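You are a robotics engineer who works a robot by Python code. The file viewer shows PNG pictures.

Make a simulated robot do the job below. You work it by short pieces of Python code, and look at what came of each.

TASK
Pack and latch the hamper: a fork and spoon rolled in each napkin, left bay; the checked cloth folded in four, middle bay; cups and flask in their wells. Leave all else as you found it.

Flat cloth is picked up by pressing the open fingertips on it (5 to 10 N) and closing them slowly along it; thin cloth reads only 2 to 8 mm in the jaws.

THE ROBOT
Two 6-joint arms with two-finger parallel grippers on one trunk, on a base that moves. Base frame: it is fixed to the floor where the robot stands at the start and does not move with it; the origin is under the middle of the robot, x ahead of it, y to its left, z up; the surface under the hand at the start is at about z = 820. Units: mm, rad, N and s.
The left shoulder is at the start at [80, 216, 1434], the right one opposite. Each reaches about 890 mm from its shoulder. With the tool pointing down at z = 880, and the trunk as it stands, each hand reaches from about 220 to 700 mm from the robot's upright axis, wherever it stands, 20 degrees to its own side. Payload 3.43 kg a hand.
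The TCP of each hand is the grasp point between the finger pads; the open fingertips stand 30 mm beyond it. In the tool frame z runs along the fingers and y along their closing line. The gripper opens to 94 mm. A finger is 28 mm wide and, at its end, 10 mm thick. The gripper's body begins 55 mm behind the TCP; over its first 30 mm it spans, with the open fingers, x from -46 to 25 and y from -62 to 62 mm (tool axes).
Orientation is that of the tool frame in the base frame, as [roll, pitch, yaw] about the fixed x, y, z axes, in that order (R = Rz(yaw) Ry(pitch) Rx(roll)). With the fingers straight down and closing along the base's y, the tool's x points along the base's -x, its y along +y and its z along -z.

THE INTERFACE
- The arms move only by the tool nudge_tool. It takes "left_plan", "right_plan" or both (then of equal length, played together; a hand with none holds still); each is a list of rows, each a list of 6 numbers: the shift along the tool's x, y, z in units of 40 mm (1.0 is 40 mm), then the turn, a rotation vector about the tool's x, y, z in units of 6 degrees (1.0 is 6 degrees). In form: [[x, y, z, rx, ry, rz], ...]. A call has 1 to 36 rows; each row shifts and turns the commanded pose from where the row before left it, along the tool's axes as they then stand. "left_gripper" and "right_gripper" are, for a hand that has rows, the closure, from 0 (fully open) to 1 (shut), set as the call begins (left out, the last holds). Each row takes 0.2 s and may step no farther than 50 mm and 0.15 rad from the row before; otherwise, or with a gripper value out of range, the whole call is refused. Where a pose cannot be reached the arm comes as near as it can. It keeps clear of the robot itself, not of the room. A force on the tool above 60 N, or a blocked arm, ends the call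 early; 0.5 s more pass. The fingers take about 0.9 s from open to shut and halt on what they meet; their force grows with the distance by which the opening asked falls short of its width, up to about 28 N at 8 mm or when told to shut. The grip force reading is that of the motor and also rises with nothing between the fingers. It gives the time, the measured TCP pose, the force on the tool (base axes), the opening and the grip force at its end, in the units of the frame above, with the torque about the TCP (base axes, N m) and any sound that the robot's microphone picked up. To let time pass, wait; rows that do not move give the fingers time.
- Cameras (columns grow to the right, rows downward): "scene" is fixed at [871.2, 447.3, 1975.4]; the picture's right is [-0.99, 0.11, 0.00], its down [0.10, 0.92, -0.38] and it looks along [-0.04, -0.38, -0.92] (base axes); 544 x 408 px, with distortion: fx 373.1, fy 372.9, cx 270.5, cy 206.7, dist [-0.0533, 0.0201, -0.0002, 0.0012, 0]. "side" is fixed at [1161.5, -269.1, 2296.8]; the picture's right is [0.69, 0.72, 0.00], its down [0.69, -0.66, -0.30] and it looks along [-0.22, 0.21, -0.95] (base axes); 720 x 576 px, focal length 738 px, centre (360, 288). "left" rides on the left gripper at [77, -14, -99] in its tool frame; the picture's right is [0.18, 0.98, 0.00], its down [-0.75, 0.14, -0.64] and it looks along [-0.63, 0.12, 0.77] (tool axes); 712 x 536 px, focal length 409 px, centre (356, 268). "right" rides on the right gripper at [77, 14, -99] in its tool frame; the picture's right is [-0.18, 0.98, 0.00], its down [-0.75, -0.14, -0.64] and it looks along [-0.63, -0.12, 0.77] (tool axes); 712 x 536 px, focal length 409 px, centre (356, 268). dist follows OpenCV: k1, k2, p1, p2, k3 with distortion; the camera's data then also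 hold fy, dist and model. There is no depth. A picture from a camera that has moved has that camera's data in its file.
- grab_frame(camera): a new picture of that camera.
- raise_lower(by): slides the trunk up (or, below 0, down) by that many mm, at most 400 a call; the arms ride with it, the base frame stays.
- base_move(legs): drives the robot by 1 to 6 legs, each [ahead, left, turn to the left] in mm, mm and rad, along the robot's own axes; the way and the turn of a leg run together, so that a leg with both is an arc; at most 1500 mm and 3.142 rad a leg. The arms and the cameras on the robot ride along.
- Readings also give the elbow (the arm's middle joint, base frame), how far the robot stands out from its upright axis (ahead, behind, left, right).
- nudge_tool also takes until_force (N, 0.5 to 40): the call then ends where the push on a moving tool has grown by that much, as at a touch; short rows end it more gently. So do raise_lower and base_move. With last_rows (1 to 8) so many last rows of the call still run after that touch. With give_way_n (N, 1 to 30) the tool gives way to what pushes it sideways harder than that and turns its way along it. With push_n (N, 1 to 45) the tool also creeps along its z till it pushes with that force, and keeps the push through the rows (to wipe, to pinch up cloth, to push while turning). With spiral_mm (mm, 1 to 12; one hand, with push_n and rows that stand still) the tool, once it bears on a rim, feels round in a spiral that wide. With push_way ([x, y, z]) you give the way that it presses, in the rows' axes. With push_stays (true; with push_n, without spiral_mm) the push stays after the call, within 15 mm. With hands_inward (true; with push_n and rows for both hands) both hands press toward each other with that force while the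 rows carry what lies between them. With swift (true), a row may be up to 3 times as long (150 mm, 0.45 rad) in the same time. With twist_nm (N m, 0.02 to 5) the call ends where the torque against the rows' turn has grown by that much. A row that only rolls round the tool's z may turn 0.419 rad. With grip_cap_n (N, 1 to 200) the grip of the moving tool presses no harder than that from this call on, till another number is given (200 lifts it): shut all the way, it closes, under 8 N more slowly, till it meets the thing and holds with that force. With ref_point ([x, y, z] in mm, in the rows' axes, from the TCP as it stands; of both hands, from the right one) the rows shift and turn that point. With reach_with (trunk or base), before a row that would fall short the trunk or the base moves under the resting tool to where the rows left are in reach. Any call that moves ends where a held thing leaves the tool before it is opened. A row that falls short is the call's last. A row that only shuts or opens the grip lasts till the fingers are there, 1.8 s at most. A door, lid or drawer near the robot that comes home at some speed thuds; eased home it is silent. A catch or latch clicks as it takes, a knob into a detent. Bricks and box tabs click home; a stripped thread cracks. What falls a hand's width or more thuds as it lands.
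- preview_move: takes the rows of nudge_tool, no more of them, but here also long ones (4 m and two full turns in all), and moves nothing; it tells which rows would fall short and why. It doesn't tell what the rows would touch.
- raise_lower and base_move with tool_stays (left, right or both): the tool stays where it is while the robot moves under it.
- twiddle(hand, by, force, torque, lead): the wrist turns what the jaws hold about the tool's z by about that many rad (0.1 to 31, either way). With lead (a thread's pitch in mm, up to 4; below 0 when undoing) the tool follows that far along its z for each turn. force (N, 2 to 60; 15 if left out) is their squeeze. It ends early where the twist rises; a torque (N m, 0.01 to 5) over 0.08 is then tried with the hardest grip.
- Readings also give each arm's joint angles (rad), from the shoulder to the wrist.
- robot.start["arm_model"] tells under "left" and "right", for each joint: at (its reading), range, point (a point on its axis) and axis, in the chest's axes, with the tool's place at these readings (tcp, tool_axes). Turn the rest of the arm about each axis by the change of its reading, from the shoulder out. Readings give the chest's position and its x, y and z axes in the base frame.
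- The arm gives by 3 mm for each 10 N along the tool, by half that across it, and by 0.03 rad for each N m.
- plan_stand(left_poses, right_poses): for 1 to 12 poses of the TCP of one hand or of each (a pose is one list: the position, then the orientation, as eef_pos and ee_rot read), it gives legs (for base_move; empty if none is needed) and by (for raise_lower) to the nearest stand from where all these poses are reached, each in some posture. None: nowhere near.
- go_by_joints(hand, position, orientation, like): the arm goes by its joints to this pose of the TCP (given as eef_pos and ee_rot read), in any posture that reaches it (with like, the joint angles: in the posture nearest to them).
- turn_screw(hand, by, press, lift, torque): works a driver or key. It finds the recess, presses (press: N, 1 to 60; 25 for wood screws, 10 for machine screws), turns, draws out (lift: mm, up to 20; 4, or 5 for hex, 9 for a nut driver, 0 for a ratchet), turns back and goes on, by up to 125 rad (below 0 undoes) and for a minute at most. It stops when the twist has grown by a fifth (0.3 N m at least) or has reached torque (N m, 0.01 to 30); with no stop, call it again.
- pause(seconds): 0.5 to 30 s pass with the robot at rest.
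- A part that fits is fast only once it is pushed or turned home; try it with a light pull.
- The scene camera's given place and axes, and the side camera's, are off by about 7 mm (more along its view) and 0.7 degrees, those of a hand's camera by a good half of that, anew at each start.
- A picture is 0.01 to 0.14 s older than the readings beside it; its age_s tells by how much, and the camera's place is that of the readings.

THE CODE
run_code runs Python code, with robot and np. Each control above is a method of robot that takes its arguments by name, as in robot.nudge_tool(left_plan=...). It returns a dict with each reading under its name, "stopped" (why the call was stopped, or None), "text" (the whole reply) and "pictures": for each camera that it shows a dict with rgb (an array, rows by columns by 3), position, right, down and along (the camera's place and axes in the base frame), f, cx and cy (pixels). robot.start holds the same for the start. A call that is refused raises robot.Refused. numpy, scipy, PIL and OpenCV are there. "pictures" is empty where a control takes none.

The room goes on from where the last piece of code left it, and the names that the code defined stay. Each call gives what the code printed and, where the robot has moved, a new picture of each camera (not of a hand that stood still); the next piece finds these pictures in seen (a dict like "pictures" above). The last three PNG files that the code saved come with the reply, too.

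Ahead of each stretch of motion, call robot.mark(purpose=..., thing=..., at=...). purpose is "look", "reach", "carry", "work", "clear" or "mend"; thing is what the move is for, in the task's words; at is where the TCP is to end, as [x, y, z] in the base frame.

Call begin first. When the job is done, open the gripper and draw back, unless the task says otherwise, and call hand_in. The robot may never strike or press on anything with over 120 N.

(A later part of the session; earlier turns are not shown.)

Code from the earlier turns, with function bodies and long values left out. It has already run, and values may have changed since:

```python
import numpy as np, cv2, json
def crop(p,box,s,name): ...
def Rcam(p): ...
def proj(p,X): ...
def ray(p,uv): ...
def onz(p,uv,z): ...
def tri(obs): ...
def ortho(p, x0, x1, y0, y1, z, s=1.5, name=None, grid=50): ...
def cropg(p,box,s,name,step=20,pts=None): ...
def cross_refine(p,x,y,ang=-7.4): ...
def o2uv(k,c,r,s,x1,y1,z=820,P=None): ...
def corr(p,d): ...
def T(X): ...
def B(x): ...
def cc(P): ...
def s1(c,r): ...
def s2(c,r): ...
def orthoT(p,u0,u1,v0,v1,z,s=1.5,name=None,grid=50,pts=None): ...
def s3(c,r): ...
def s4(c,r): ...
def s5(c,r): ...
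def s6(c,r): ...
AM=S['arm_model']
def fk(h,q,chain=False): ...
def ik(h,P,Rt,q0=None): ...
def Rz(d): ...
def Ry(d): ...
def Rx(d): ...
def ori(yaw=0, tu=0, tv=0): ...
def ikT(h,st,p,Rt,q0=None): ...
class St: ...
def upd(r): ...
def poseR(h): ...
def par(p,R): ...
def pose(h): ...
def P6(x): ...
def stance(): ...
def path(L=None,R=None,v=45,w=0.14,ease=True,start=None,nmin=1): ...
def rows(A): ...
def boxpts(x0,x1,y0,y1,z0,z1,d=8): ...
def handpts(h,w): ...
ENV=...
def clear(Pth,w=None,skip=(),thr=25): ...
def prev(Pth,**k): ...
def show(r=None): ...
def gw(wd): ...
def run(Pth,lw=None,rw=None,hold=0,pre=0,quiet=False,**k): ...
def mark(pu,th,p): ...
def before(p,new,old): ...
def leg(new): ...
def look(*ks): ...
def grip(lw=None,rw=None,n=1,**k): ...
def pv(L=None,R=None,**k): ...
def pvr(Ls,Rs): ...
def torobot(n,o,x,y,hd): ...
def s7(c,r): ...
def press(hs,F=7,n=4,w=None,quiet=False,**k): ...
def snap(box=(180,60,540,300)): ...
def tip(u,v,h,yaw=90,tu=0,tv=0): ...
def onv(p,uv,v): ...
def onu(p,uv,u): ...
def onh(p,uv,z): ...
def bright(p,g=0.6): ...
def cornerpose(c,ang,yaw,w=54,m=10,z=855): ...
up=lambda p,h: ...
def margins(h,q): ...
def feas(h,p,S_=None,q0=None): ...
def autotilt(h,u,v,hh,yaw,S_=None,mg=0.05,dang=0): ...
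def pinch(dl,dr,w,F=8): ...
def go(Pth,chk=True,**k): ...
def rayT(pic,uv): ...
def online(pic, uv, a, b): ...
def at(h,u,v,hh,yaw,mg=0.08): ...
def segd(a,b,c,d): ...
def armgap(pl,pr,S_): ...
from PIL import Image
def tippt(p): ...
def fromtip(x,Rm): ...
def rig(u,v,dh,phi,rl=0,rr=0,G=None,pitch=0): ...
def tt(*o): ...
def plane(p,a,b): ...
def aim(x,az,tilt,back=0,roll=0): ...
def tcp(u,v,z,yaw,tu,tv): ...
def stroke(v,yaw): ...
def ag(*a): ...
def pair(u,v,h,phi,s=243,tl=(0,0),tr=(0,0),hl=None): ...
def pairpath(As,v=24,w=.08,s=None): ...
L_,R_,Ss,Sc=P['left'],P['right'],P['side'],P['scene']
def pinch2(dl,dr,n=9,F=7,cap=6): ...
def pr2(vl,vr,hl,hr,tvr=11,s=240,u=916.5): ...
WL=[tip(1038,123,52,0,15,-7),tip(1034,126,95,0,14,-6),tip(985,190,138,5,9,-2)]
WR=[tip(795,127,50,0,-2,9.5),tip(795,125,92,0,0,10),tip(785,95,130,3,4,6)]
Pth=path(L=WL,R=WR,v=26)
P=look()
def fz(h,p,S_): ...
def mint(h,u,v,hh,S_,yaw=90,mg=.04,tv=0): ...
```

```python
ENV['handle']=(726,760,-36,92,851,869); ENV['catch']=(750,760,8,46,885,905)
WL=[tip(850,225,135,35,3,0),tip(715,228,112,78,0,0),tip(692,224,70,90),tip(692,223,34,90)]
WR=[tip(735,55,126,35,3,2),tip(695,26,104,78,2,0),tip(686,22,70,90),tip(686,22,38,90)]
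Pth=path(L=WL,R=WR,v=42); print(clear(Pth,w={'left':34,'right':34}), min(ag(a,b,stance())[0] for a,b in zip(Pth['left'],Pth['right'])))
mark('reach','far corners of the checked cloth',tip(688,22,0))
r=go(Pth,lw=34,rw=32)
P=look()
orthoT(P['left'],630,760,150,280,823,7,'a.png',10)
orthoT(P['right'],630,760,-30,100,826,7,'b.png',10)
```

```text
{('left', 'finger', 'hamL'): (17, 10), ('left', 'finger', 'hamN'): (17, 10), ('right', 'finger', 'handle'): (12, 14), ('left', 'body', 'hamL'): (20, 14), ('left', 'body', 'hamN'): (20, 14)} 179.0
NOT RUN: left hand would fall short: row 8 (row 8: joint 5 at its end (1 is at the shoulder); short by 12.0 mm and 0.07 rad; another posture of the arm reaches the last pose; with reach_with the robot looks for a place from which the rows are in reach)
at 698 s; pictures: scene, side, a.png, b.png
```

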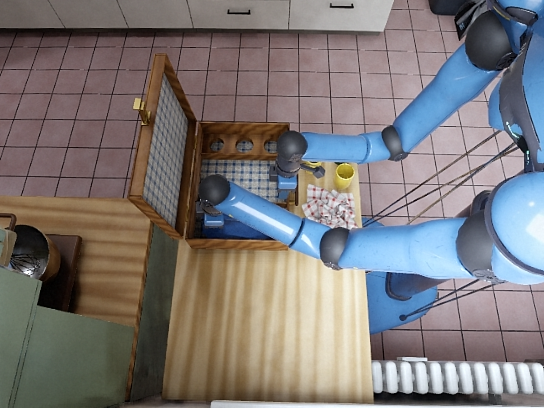

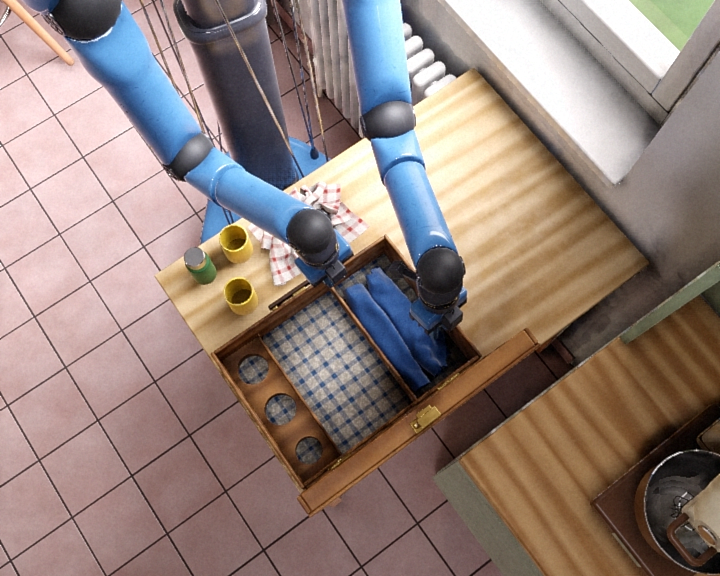

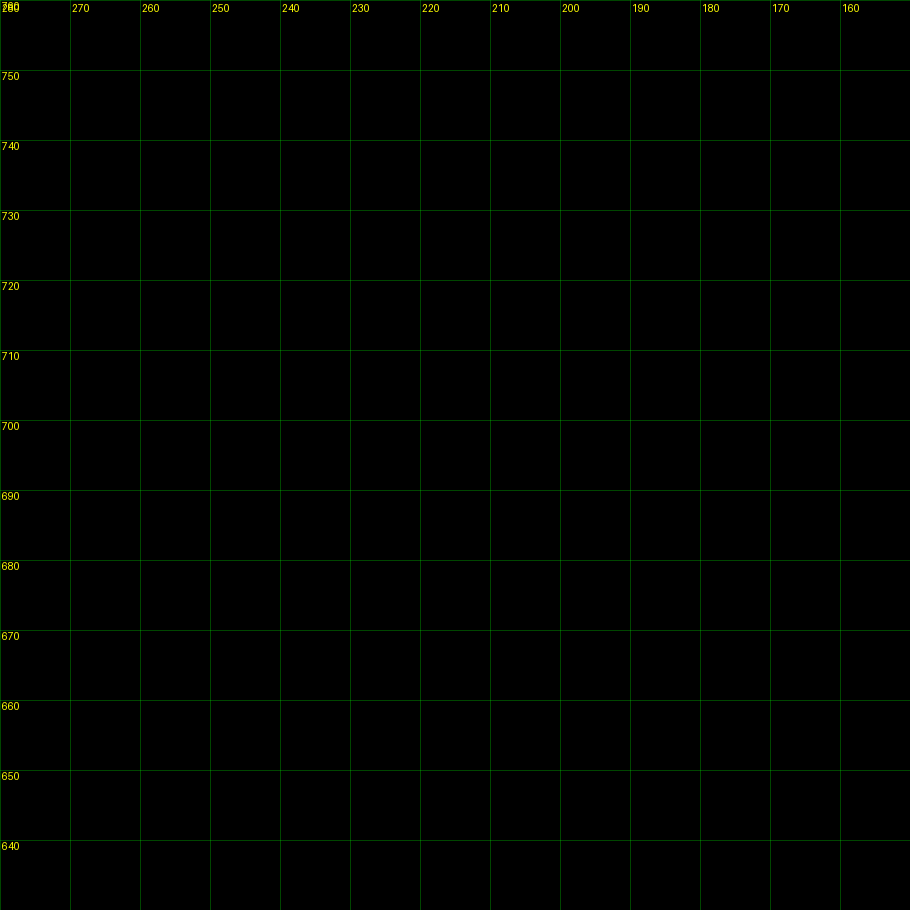

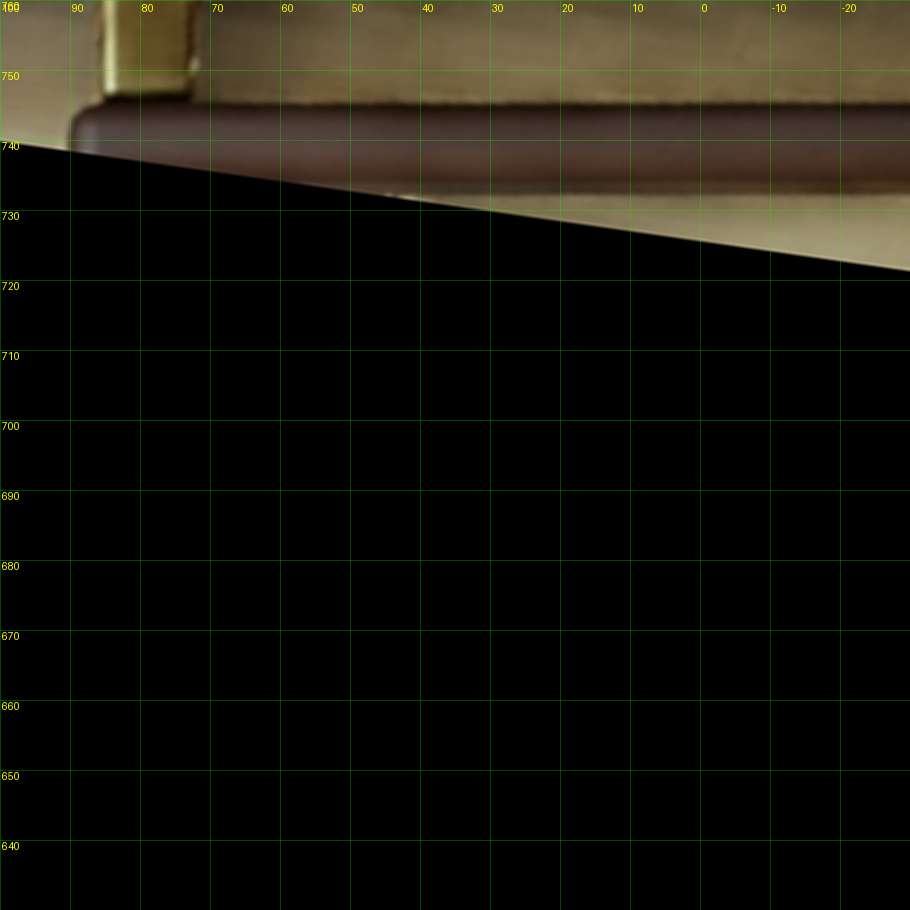

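```python
WL=[tip(850,232,130,35,8,-3),tip(715,232,114,78,7,-4),tip(692,225,70,90,1,-1),tip(692,223,34,90)]
WR=[tip(735,55,126,35,6,2),tip(695,26,104,78,5,0),tip(686,22,70,90),tip(686,22,38,90)]
Pth=path(L=WL,R=WR,v=42); print(clear(Pth,w={'left':34,'right':34}), min(ag(a,b,stance())[0] for a,b in zip(Pth['left'],Pth['right'])))
r=go(Pth,lw=34,rw=32)
if r:
    P=look()
    orthoT(P['left'],630,760,150,280,823,7,'a.png',10)
    orthoT(P['right'],630,760,-30,100,826,7,'b.png',10)
```

```text
{('left', 'finger', 'hamL'): (22, 10), ('left', 'finger', 'hamN'): (21, 10), ('right', 'finger', 'handle'): (12, 14), ('left', 'body', 'hamL'): (20, 14), ('left', 'body', 'hamN'): (20, 14)} 179.0
left [691.9 223.8 884.1  89.9  -0.   -0.3] w 34.2 g 0.1 F [-3.3  0.9  2.6] q [-0.42 -0.21  1.95  0.   -1.74  2.2 ]
right [685.6  21.8 888.5  90.    0.    0.1] w 31.7 g 0.1 F [0.1 1.7 1.2] q [-0.38 -0.11  1.87  0.   -1.76 -1.4 ]
stance [ 342.2  195.3  -12.1 1433.8] stopped None []
at 701 s; pictures: scene, right, left, side, a.png, b.png
```

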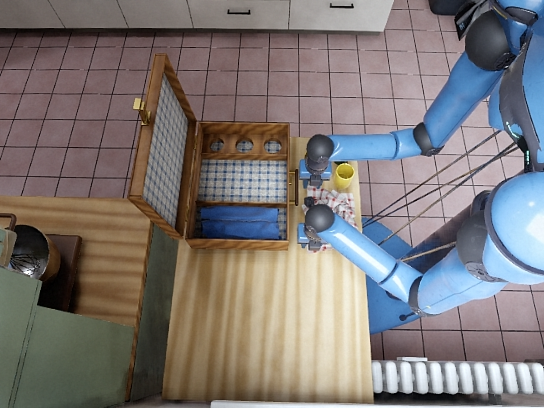

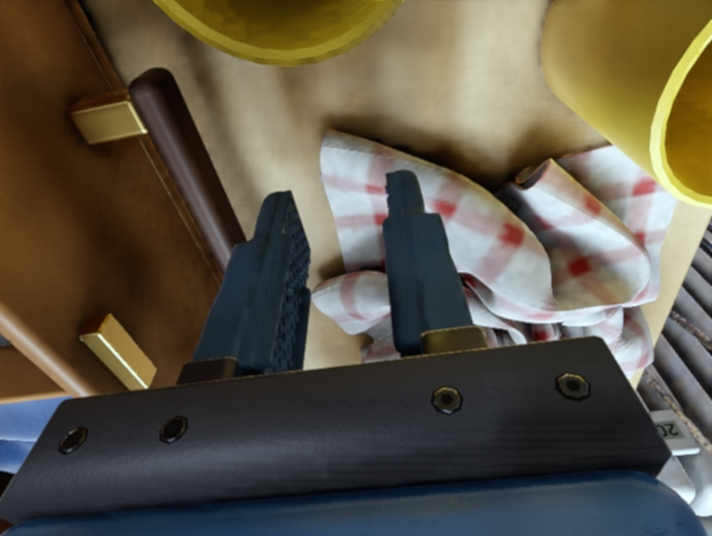

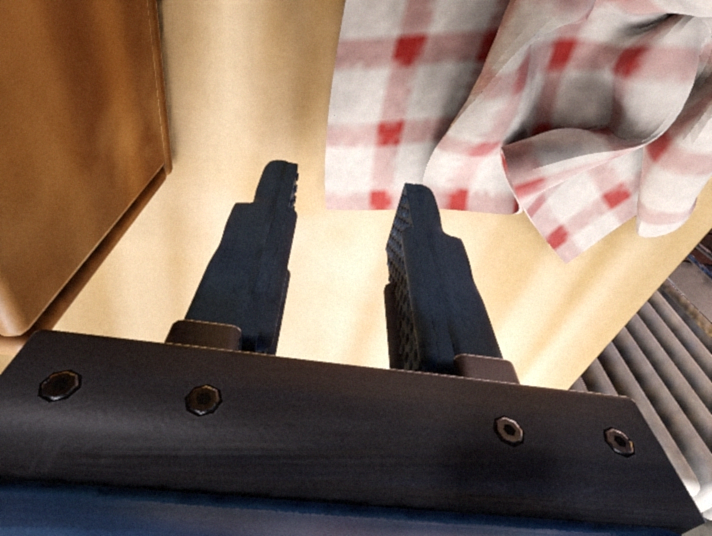

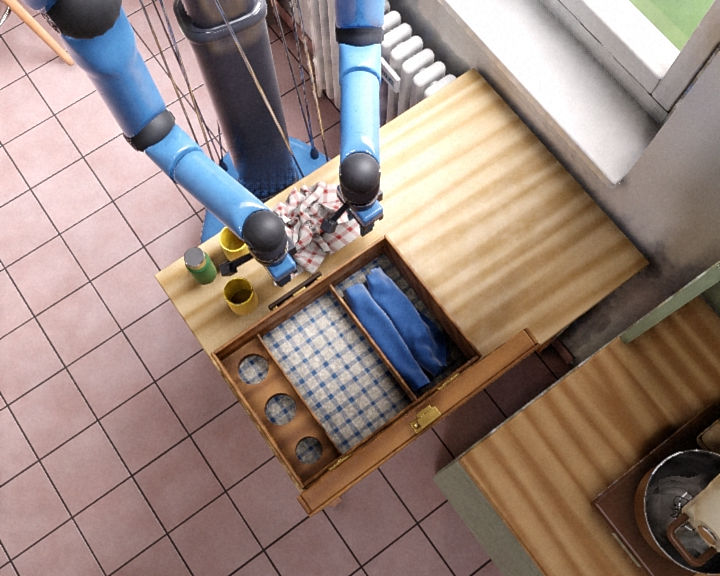

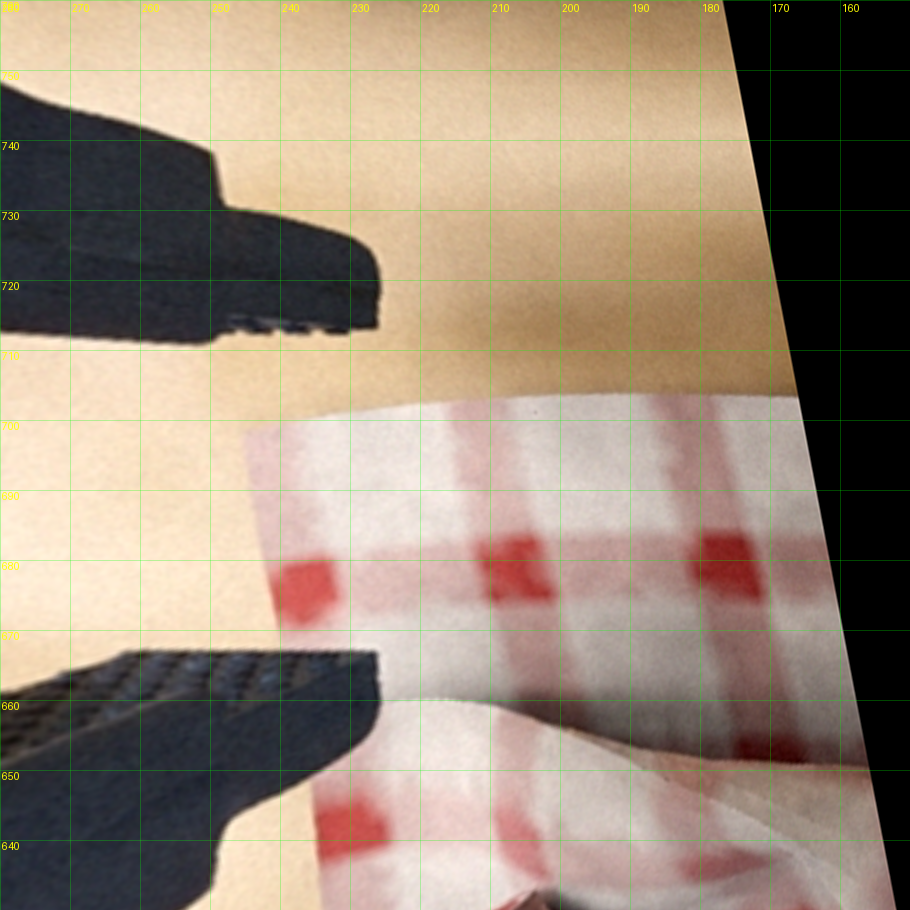

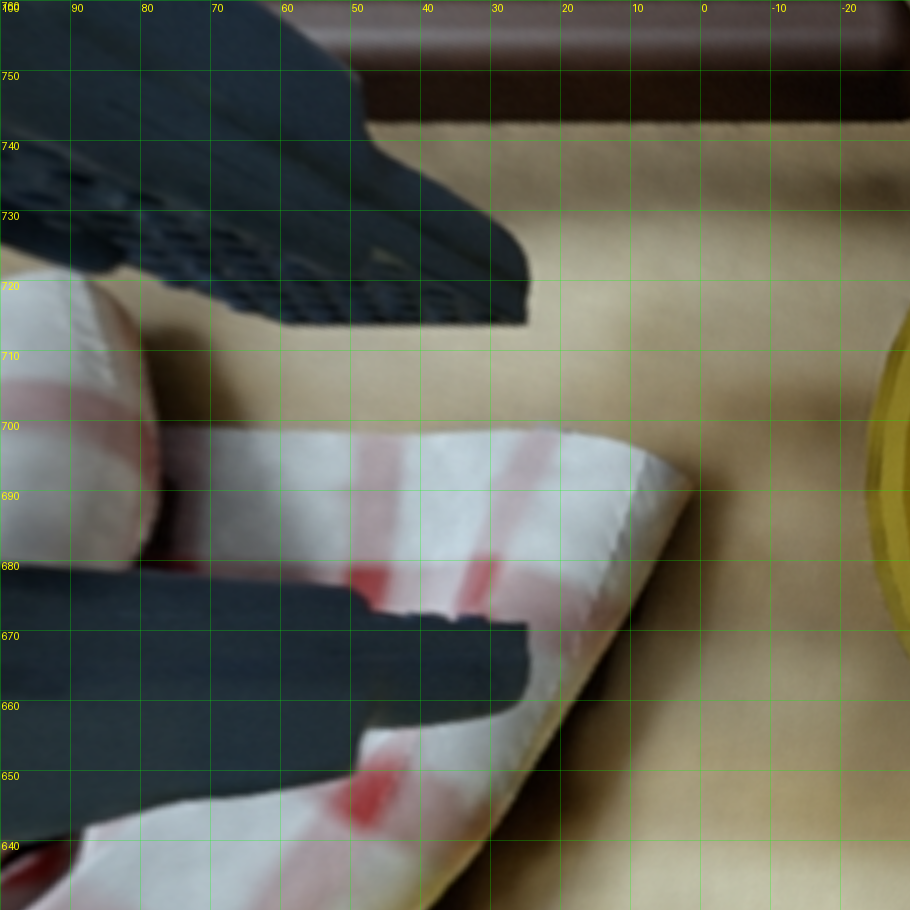

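```python
Pth=path(L=[tip(692.5,226,3,90)],R=[tip(688,16,3,90)],v=16); print(clear(Pth,skip=('table',)))
r=go(Pth,quiet=True)
mark('work','far corners of the checked cloth',tip(677,16,0))
press(['left','right'],7,4)
r=pinch2([-11,0,0],[-11,0,0],n=8)
P=look()
orthoT(P['left'],630,760,150,280,823,6,'a.png',10)
orthoT(P['right'],630,760,-30,100,826,6,'b.png',10)
```

```text
{('left', 'body', 'hamL'): (6, 4), ('left', 'body', 'hamN'): (4, 4), ('right', 'finger', 'handle'): (5, 3), ('right', 'body', 'hamN'): (9, 3), ('right', 'body', 'catch'): (4, 4), ('right', 'body', 'cupB'): (22, 4)}
left [692.4 225.5 851.6  89.9   0.1   0.1] w 34.2 g 0.0 F [-1.6 -0.2  5.3] q [-0.42 -0.21  1.85 -0.   -1.64  2.2 ]
right [688.7  16.2 852.1  90.    0.    0.2] w 31.7 g 0.1 F [-1.5  2.   6.3] q [-0.36 -0.11  1.75  0.   -1.65 -1.42]
stance [ 341.8  195.3  -12.1 1433.9] stopped None []
left [681.4 225.7 851.5  90.2   0.    0.1] w 2.9 g 6.0 F [-0.5  0.8  7.2] q [-0.44 -0.23  1.87  0.   -1.64  2.22]
right [678.4  16.7 852.2  89.8   0.4  -0.1] w 2.9 g 10.7 F [1.5 1.5 7.4] q [-0.37 -0.14  1.78 -0.   -1.64 -1.4 ]
stance [ 341.6  195.3  -12.1 1433.8] stopped None []
dt 3.0
at 706 s; pictures: scene, right, left, side, a.png, b.png
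```

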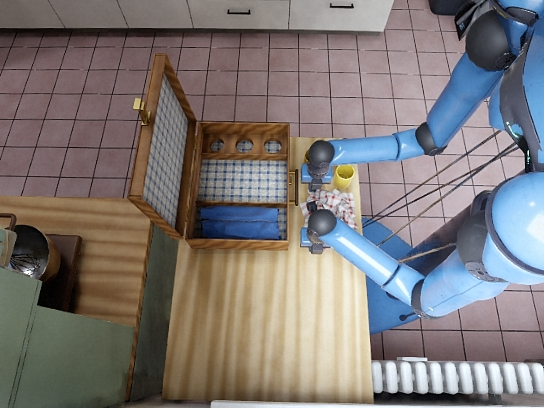

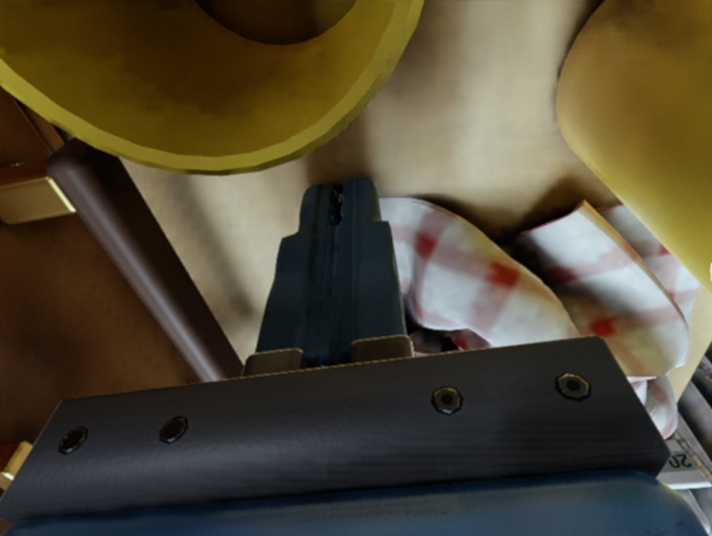

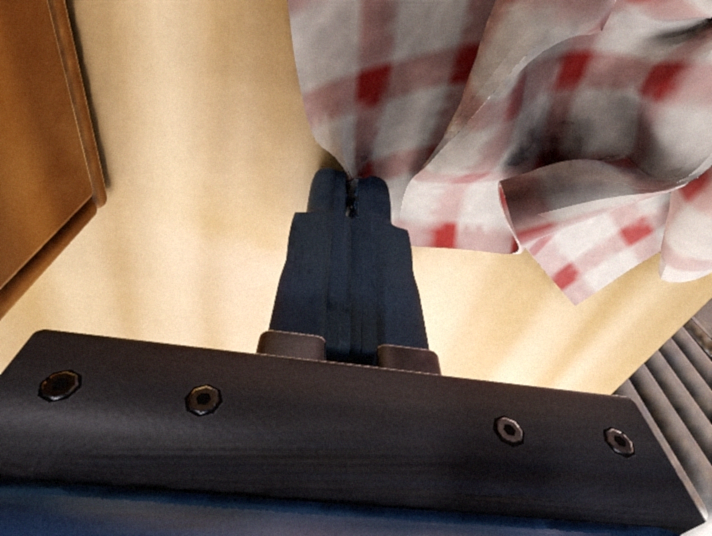

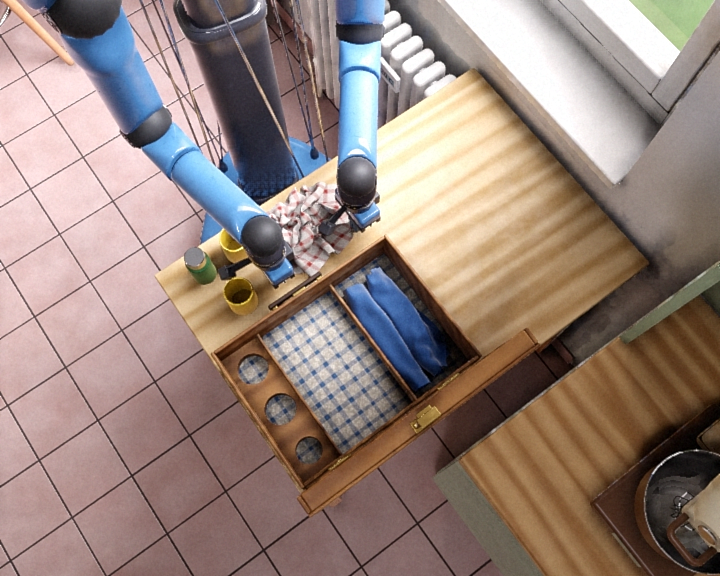

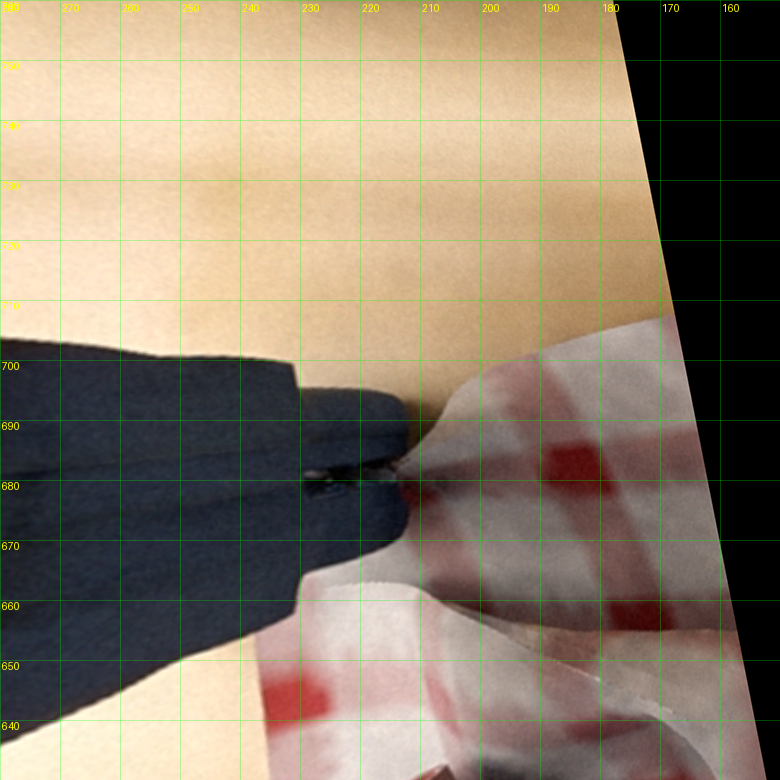

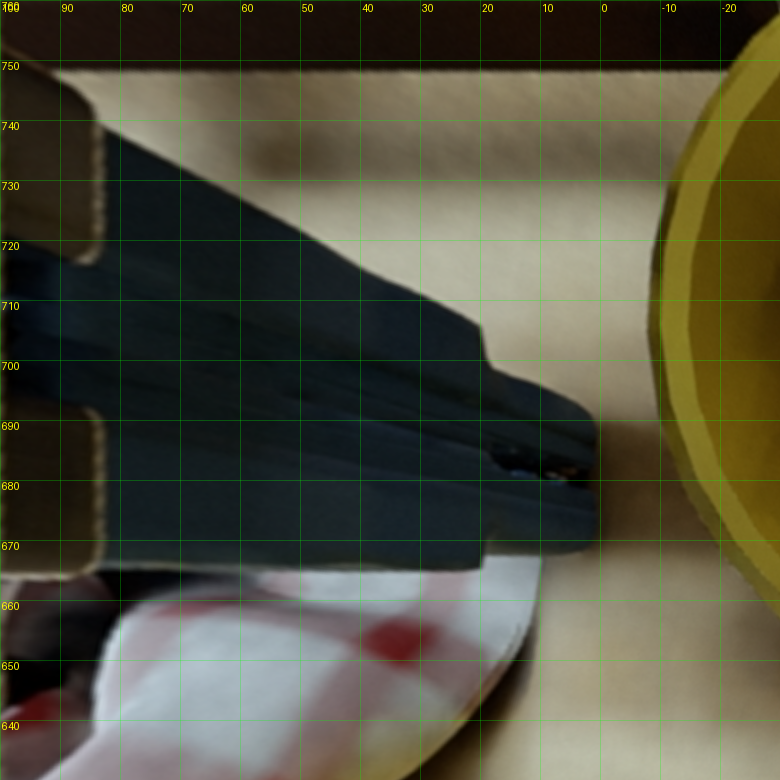

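```python
S_=stance()
print(mint('left',760,300,190,S_),mint('right',700,55,190,S_))
WL=[tip(684,232,30,90),tip(700,268,100,86,8,-2),tip(762,300,190,77,24,-6)]
WR=[tip(679,20,30,90),tip(684,36,100,86,6,0),tip(700,55,190,77,26,-4)]
Pth=path(L=WL,R=WR,v=22,w=.1); print(clear(Pth,skip=('table',)))
print([round(float(np.linalg.norm(tippt(a)-tippt(b)))) for a,b in zip(Pth['left'],Pth['right'])])
mark('work','checked cloth, lifted open',tip(790,435,330))
r=go(Pth,lw=0,rw=0,grip_cap_n=200,pre=1,hold=1)
if r:
    P=look()
    Image.fromarray(P['side']['rgb'][90:330,190:450]).resize((1040,960),Image.LANCZOS).save('a.png')
```

```text
(20, 90) (20, 90)
{('left', 'body', 'hamL'): (16, 1), ('left', 'body', 'hamN'): (15, 1), ('right', 'body', 'hamN'): (19, 1), ('right', 'body', 'cupB'): (13, 0), ('right', 'body', 'catch'): (10, 0)}
[209, 210, 212, 216, 222, 228, 233, 236, 240, 244, 248, 251, 253]
left [ 749.7  302.6 1036.6   76.8   24.    -5.8] w 2.2 g 27.8 F [-0.8 -1.7  0.2] q [-0.11 -0.3   2.47 -0.03 -1.73  1.62]
right [ 686.5   55.9 1035.1   77.2   25.4   -3.8] w 2.5 g 9.7 F [-0.4  2.4 -0.8] q [-0.64 -0.21  2.38 -0.25 -1.78 -1.  ]
stance [ 342.5  195.1  -12.1 1433.7] stopped None []
at 712 s; pictures: scene, right, left, side, a.png
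```

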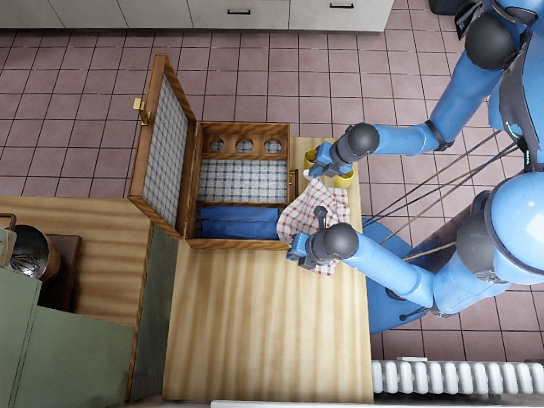

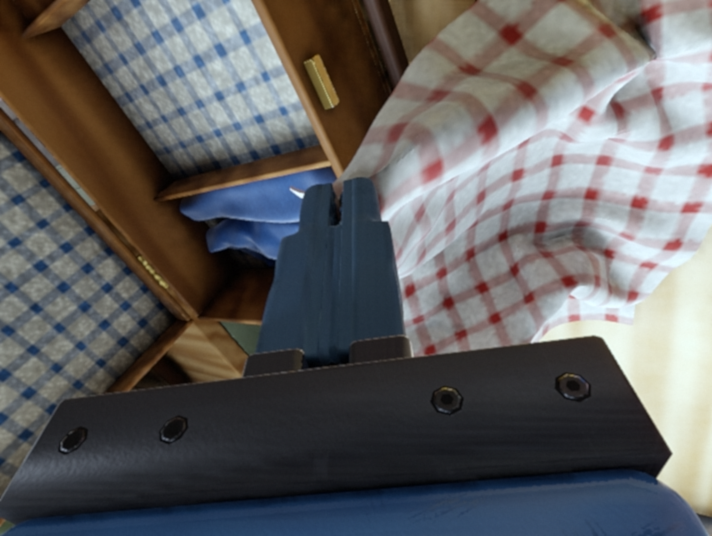

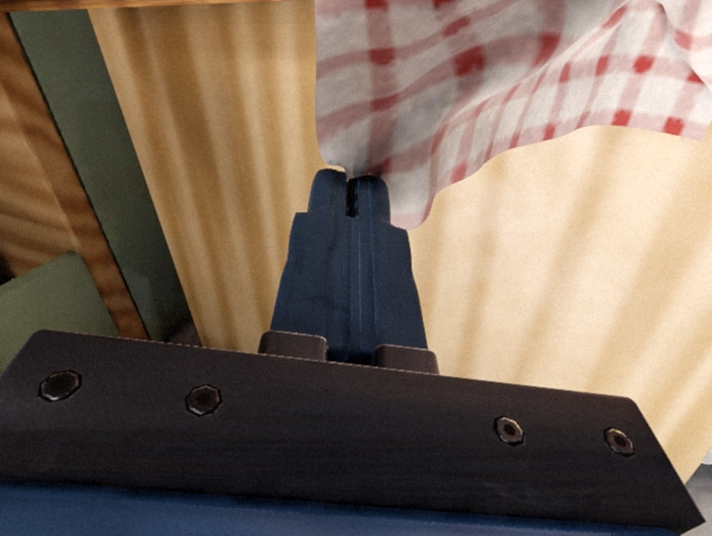

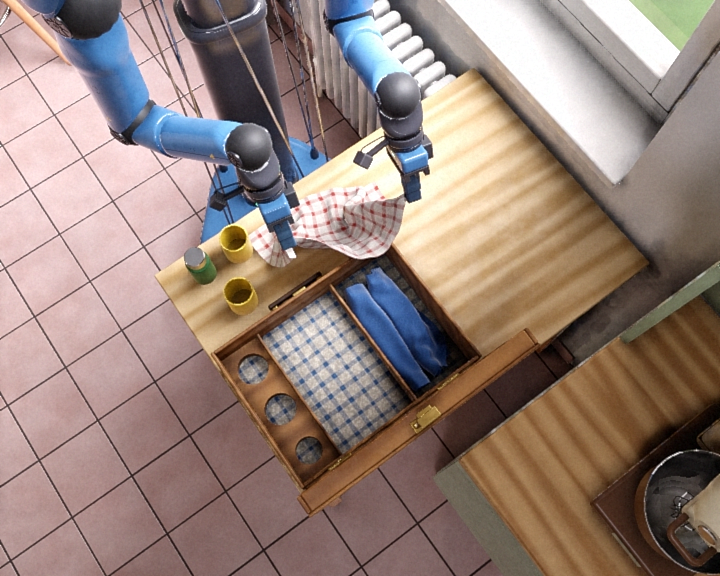

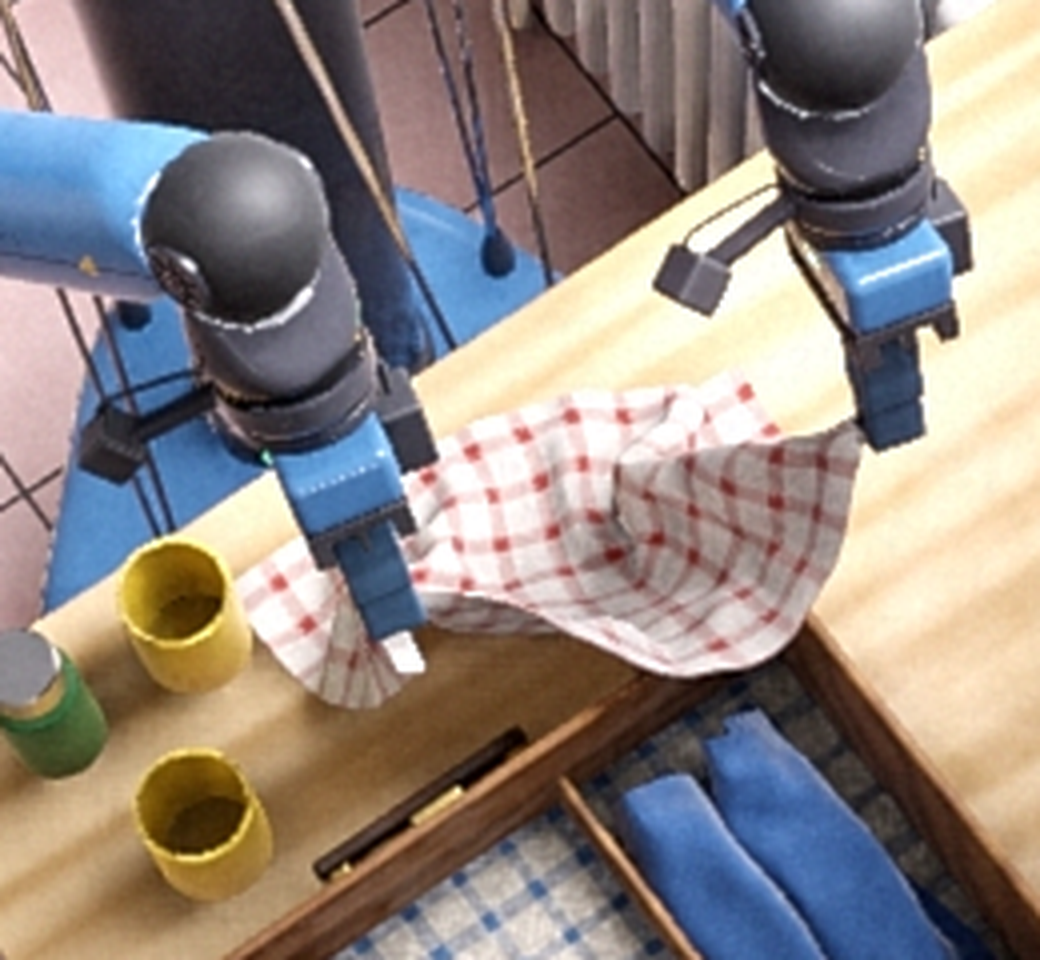

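```python
cropg(P['side'],(245,175,415,275),8,'a.png',10)
cropg(P['scene'],(265,165,360,285),9,'b.png',10)
```

```text
at 712 s; pictures: a.png, b.png
```

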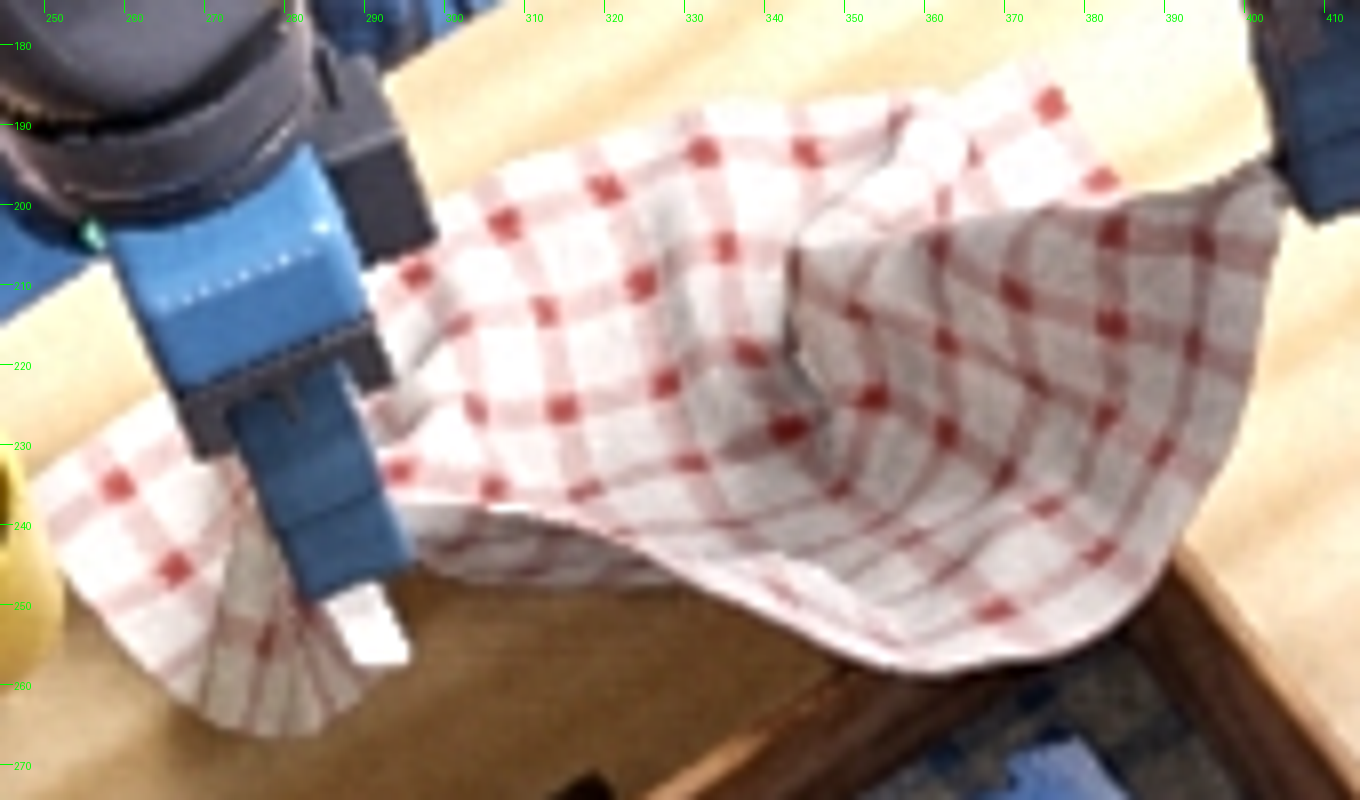

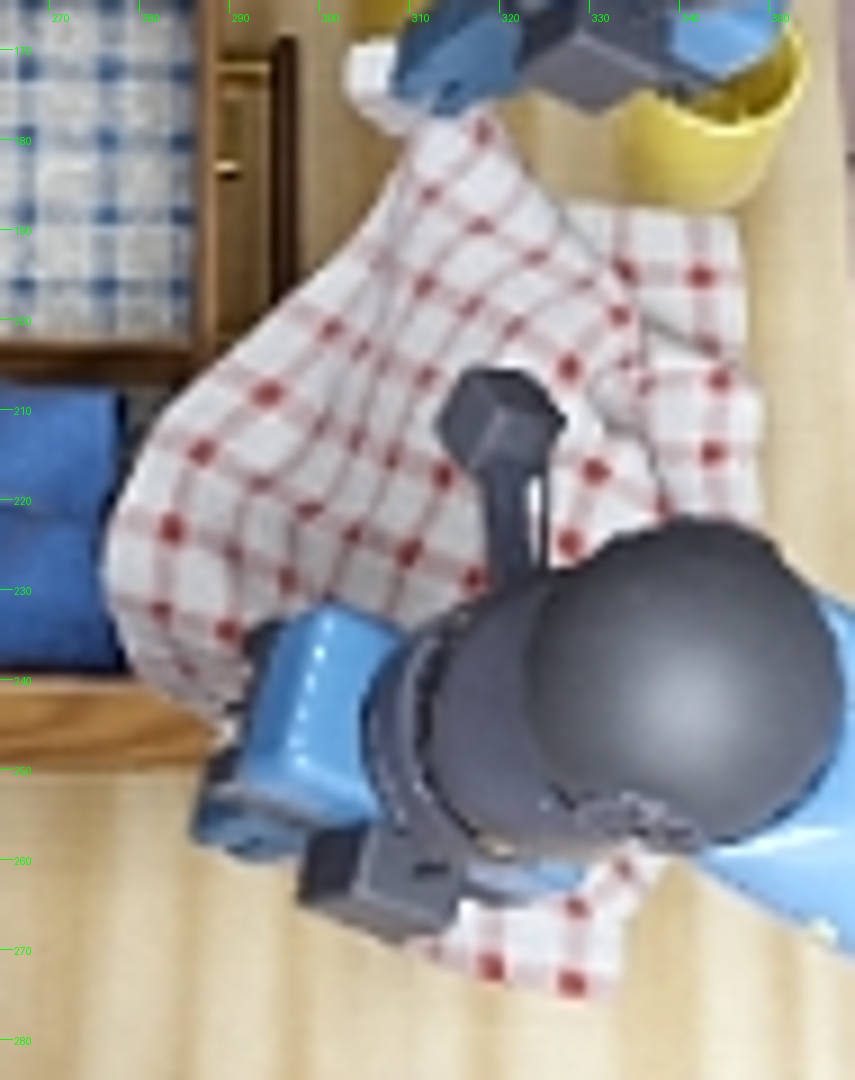

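```python
S0=stance(); S3=(342.5,195.3,32.5,S0[3])
print(np.round(before(pose('left'),S0,S3)),np.round(before(pose('right'),S0,S3)))
r=upd(robot.raise_lower(by=70)); show()
r=upd(robot.base_move(legs=[leg(S3[:3])])); show()
P=look()
Image.fromarray(P['side']['rgb'][20:300,260:540]).resize((1120,1120),Image.LANCZOS).save('a.png')
```

```text
[ 557.  558. 1037.  118.   22.   12.] [ 685.  337. 1035.  118.   21.   15.]
left [ 749.6  302.5 1105.8   76.8   24.    -5.8] w 2.2 g 27.5 F [-3.  -0.8 -1.2] q [-0.11 -0.3   2.46 -0.03 -1.73  1.62]
right [ 686.5   55.8 1104.7   77.2   25.4   -3.8] w 2.5 g 9.6 F [ 0.3  1.8 -2.3] q [-0.64 -0.21  2.37 -0.25 -1.78 -1.  ]
stance [ 342.   195.2  -12.1 1504. ] stopped None []
left [ 560.2  555.7 1106.   117.3   21.7   12.1] w 2.2 g 27.7 F [-2.  -2.6 -0.8] q [-0.11 -0.3   2.46 -0.03 -1.73  1.62]
right [ 686.5  334.7 1105.4  117.5   21.4   15. ] w 2.5 g 10.3 F [-0.7  1.6 -2.2] q [-0.64 -0.21  2.38 -0.24 -1.77 -1.  ]
stance [ 342.7  194.9   32.2 1504. ] stopped None []
at 722 s; pictures: scene, right, left, side, a.png
```

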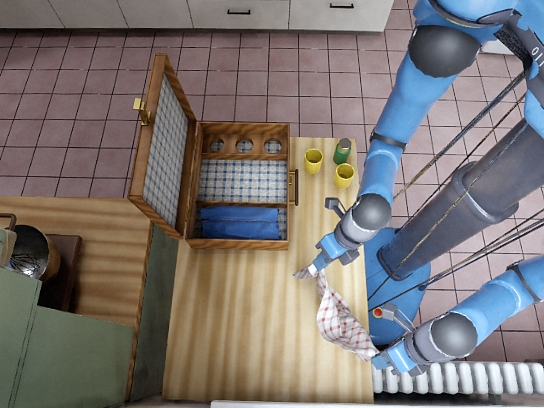

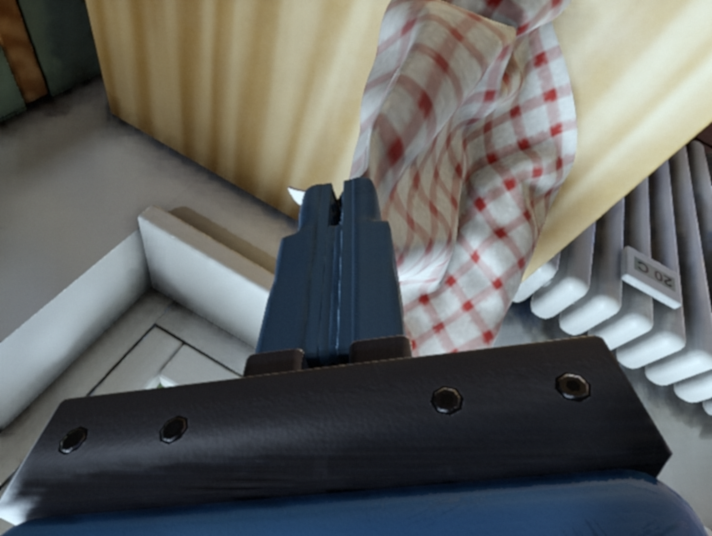

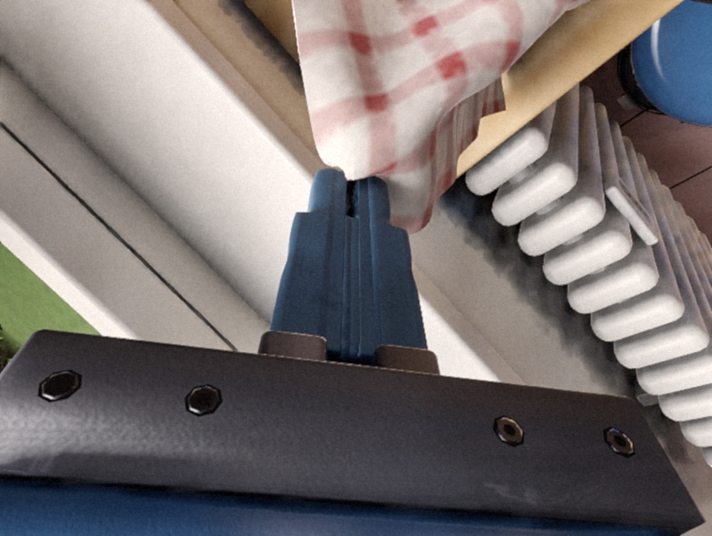

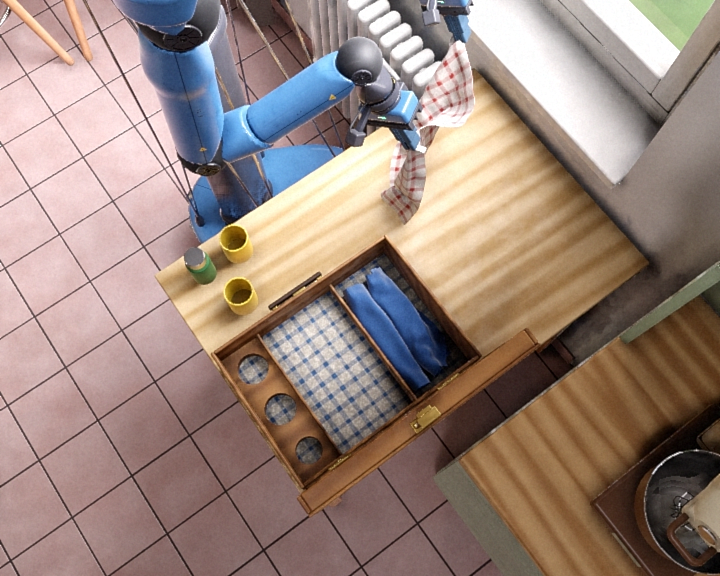

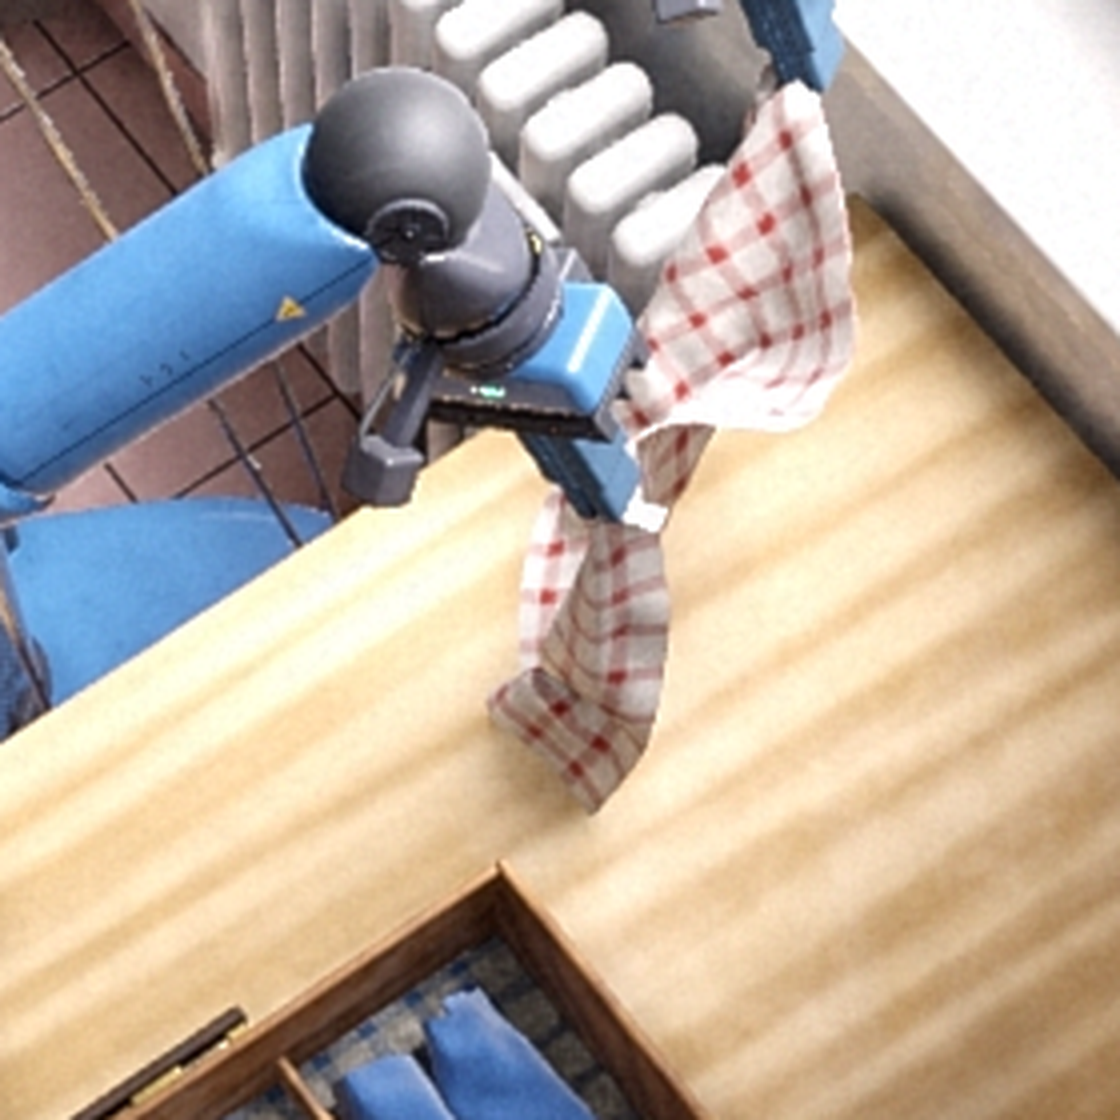

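```python
S_=stance()
print(mint('left',830,572,375,S_),mint('right',830,286,375,S_))
WL=[tip(690,578,330,104,34,6),tip(830,574,375,90,44,0)]
WR=[tip(755,305,330,104,36,10),tip(830,288,375,90,46,0)]
Pth=path(L=WL,R=WR,v=30,w=.1); print(clear(Pth,skip=('table',)))
print([round(float(np.linalg.norm(tippt(a)-tippt(b)))) for a,b in zip(Pth['left'],Pth['right'])])
r=go(Pth,hold=2)
if r:
    P=look()
    Image.fromarray(P['side']['rgb'][20:300,340:620]).resize((1120,1120),Image.LANCZOS).save('a.png')
```

```text
(25, 90) (45, 90)
{}
[253, 257, 264, 271, 277, 280, 281, 282, 284, 285, 286, 286]
left [ 808.2  574.2 1218.6   90.4   44.2    0.1] w 2.2 g 28.1 F [-0.7 -1.2  0.4] q [-0.17  0.31  2.03  0.27 -1.61  1.3 ]
right [ 807.5  288.1 1217.3   90.    46.1    0.1] w 2.5 g 9.5 F [ 0.1  0.8 -1.2] q [-0.48 -0.    2.44 -0.71 -1.87 -0.94]
stance [ 342.   195.    32.2 1504. ] stopped None []
at 728 s; pictures: scene, right, left, side, a.png
```

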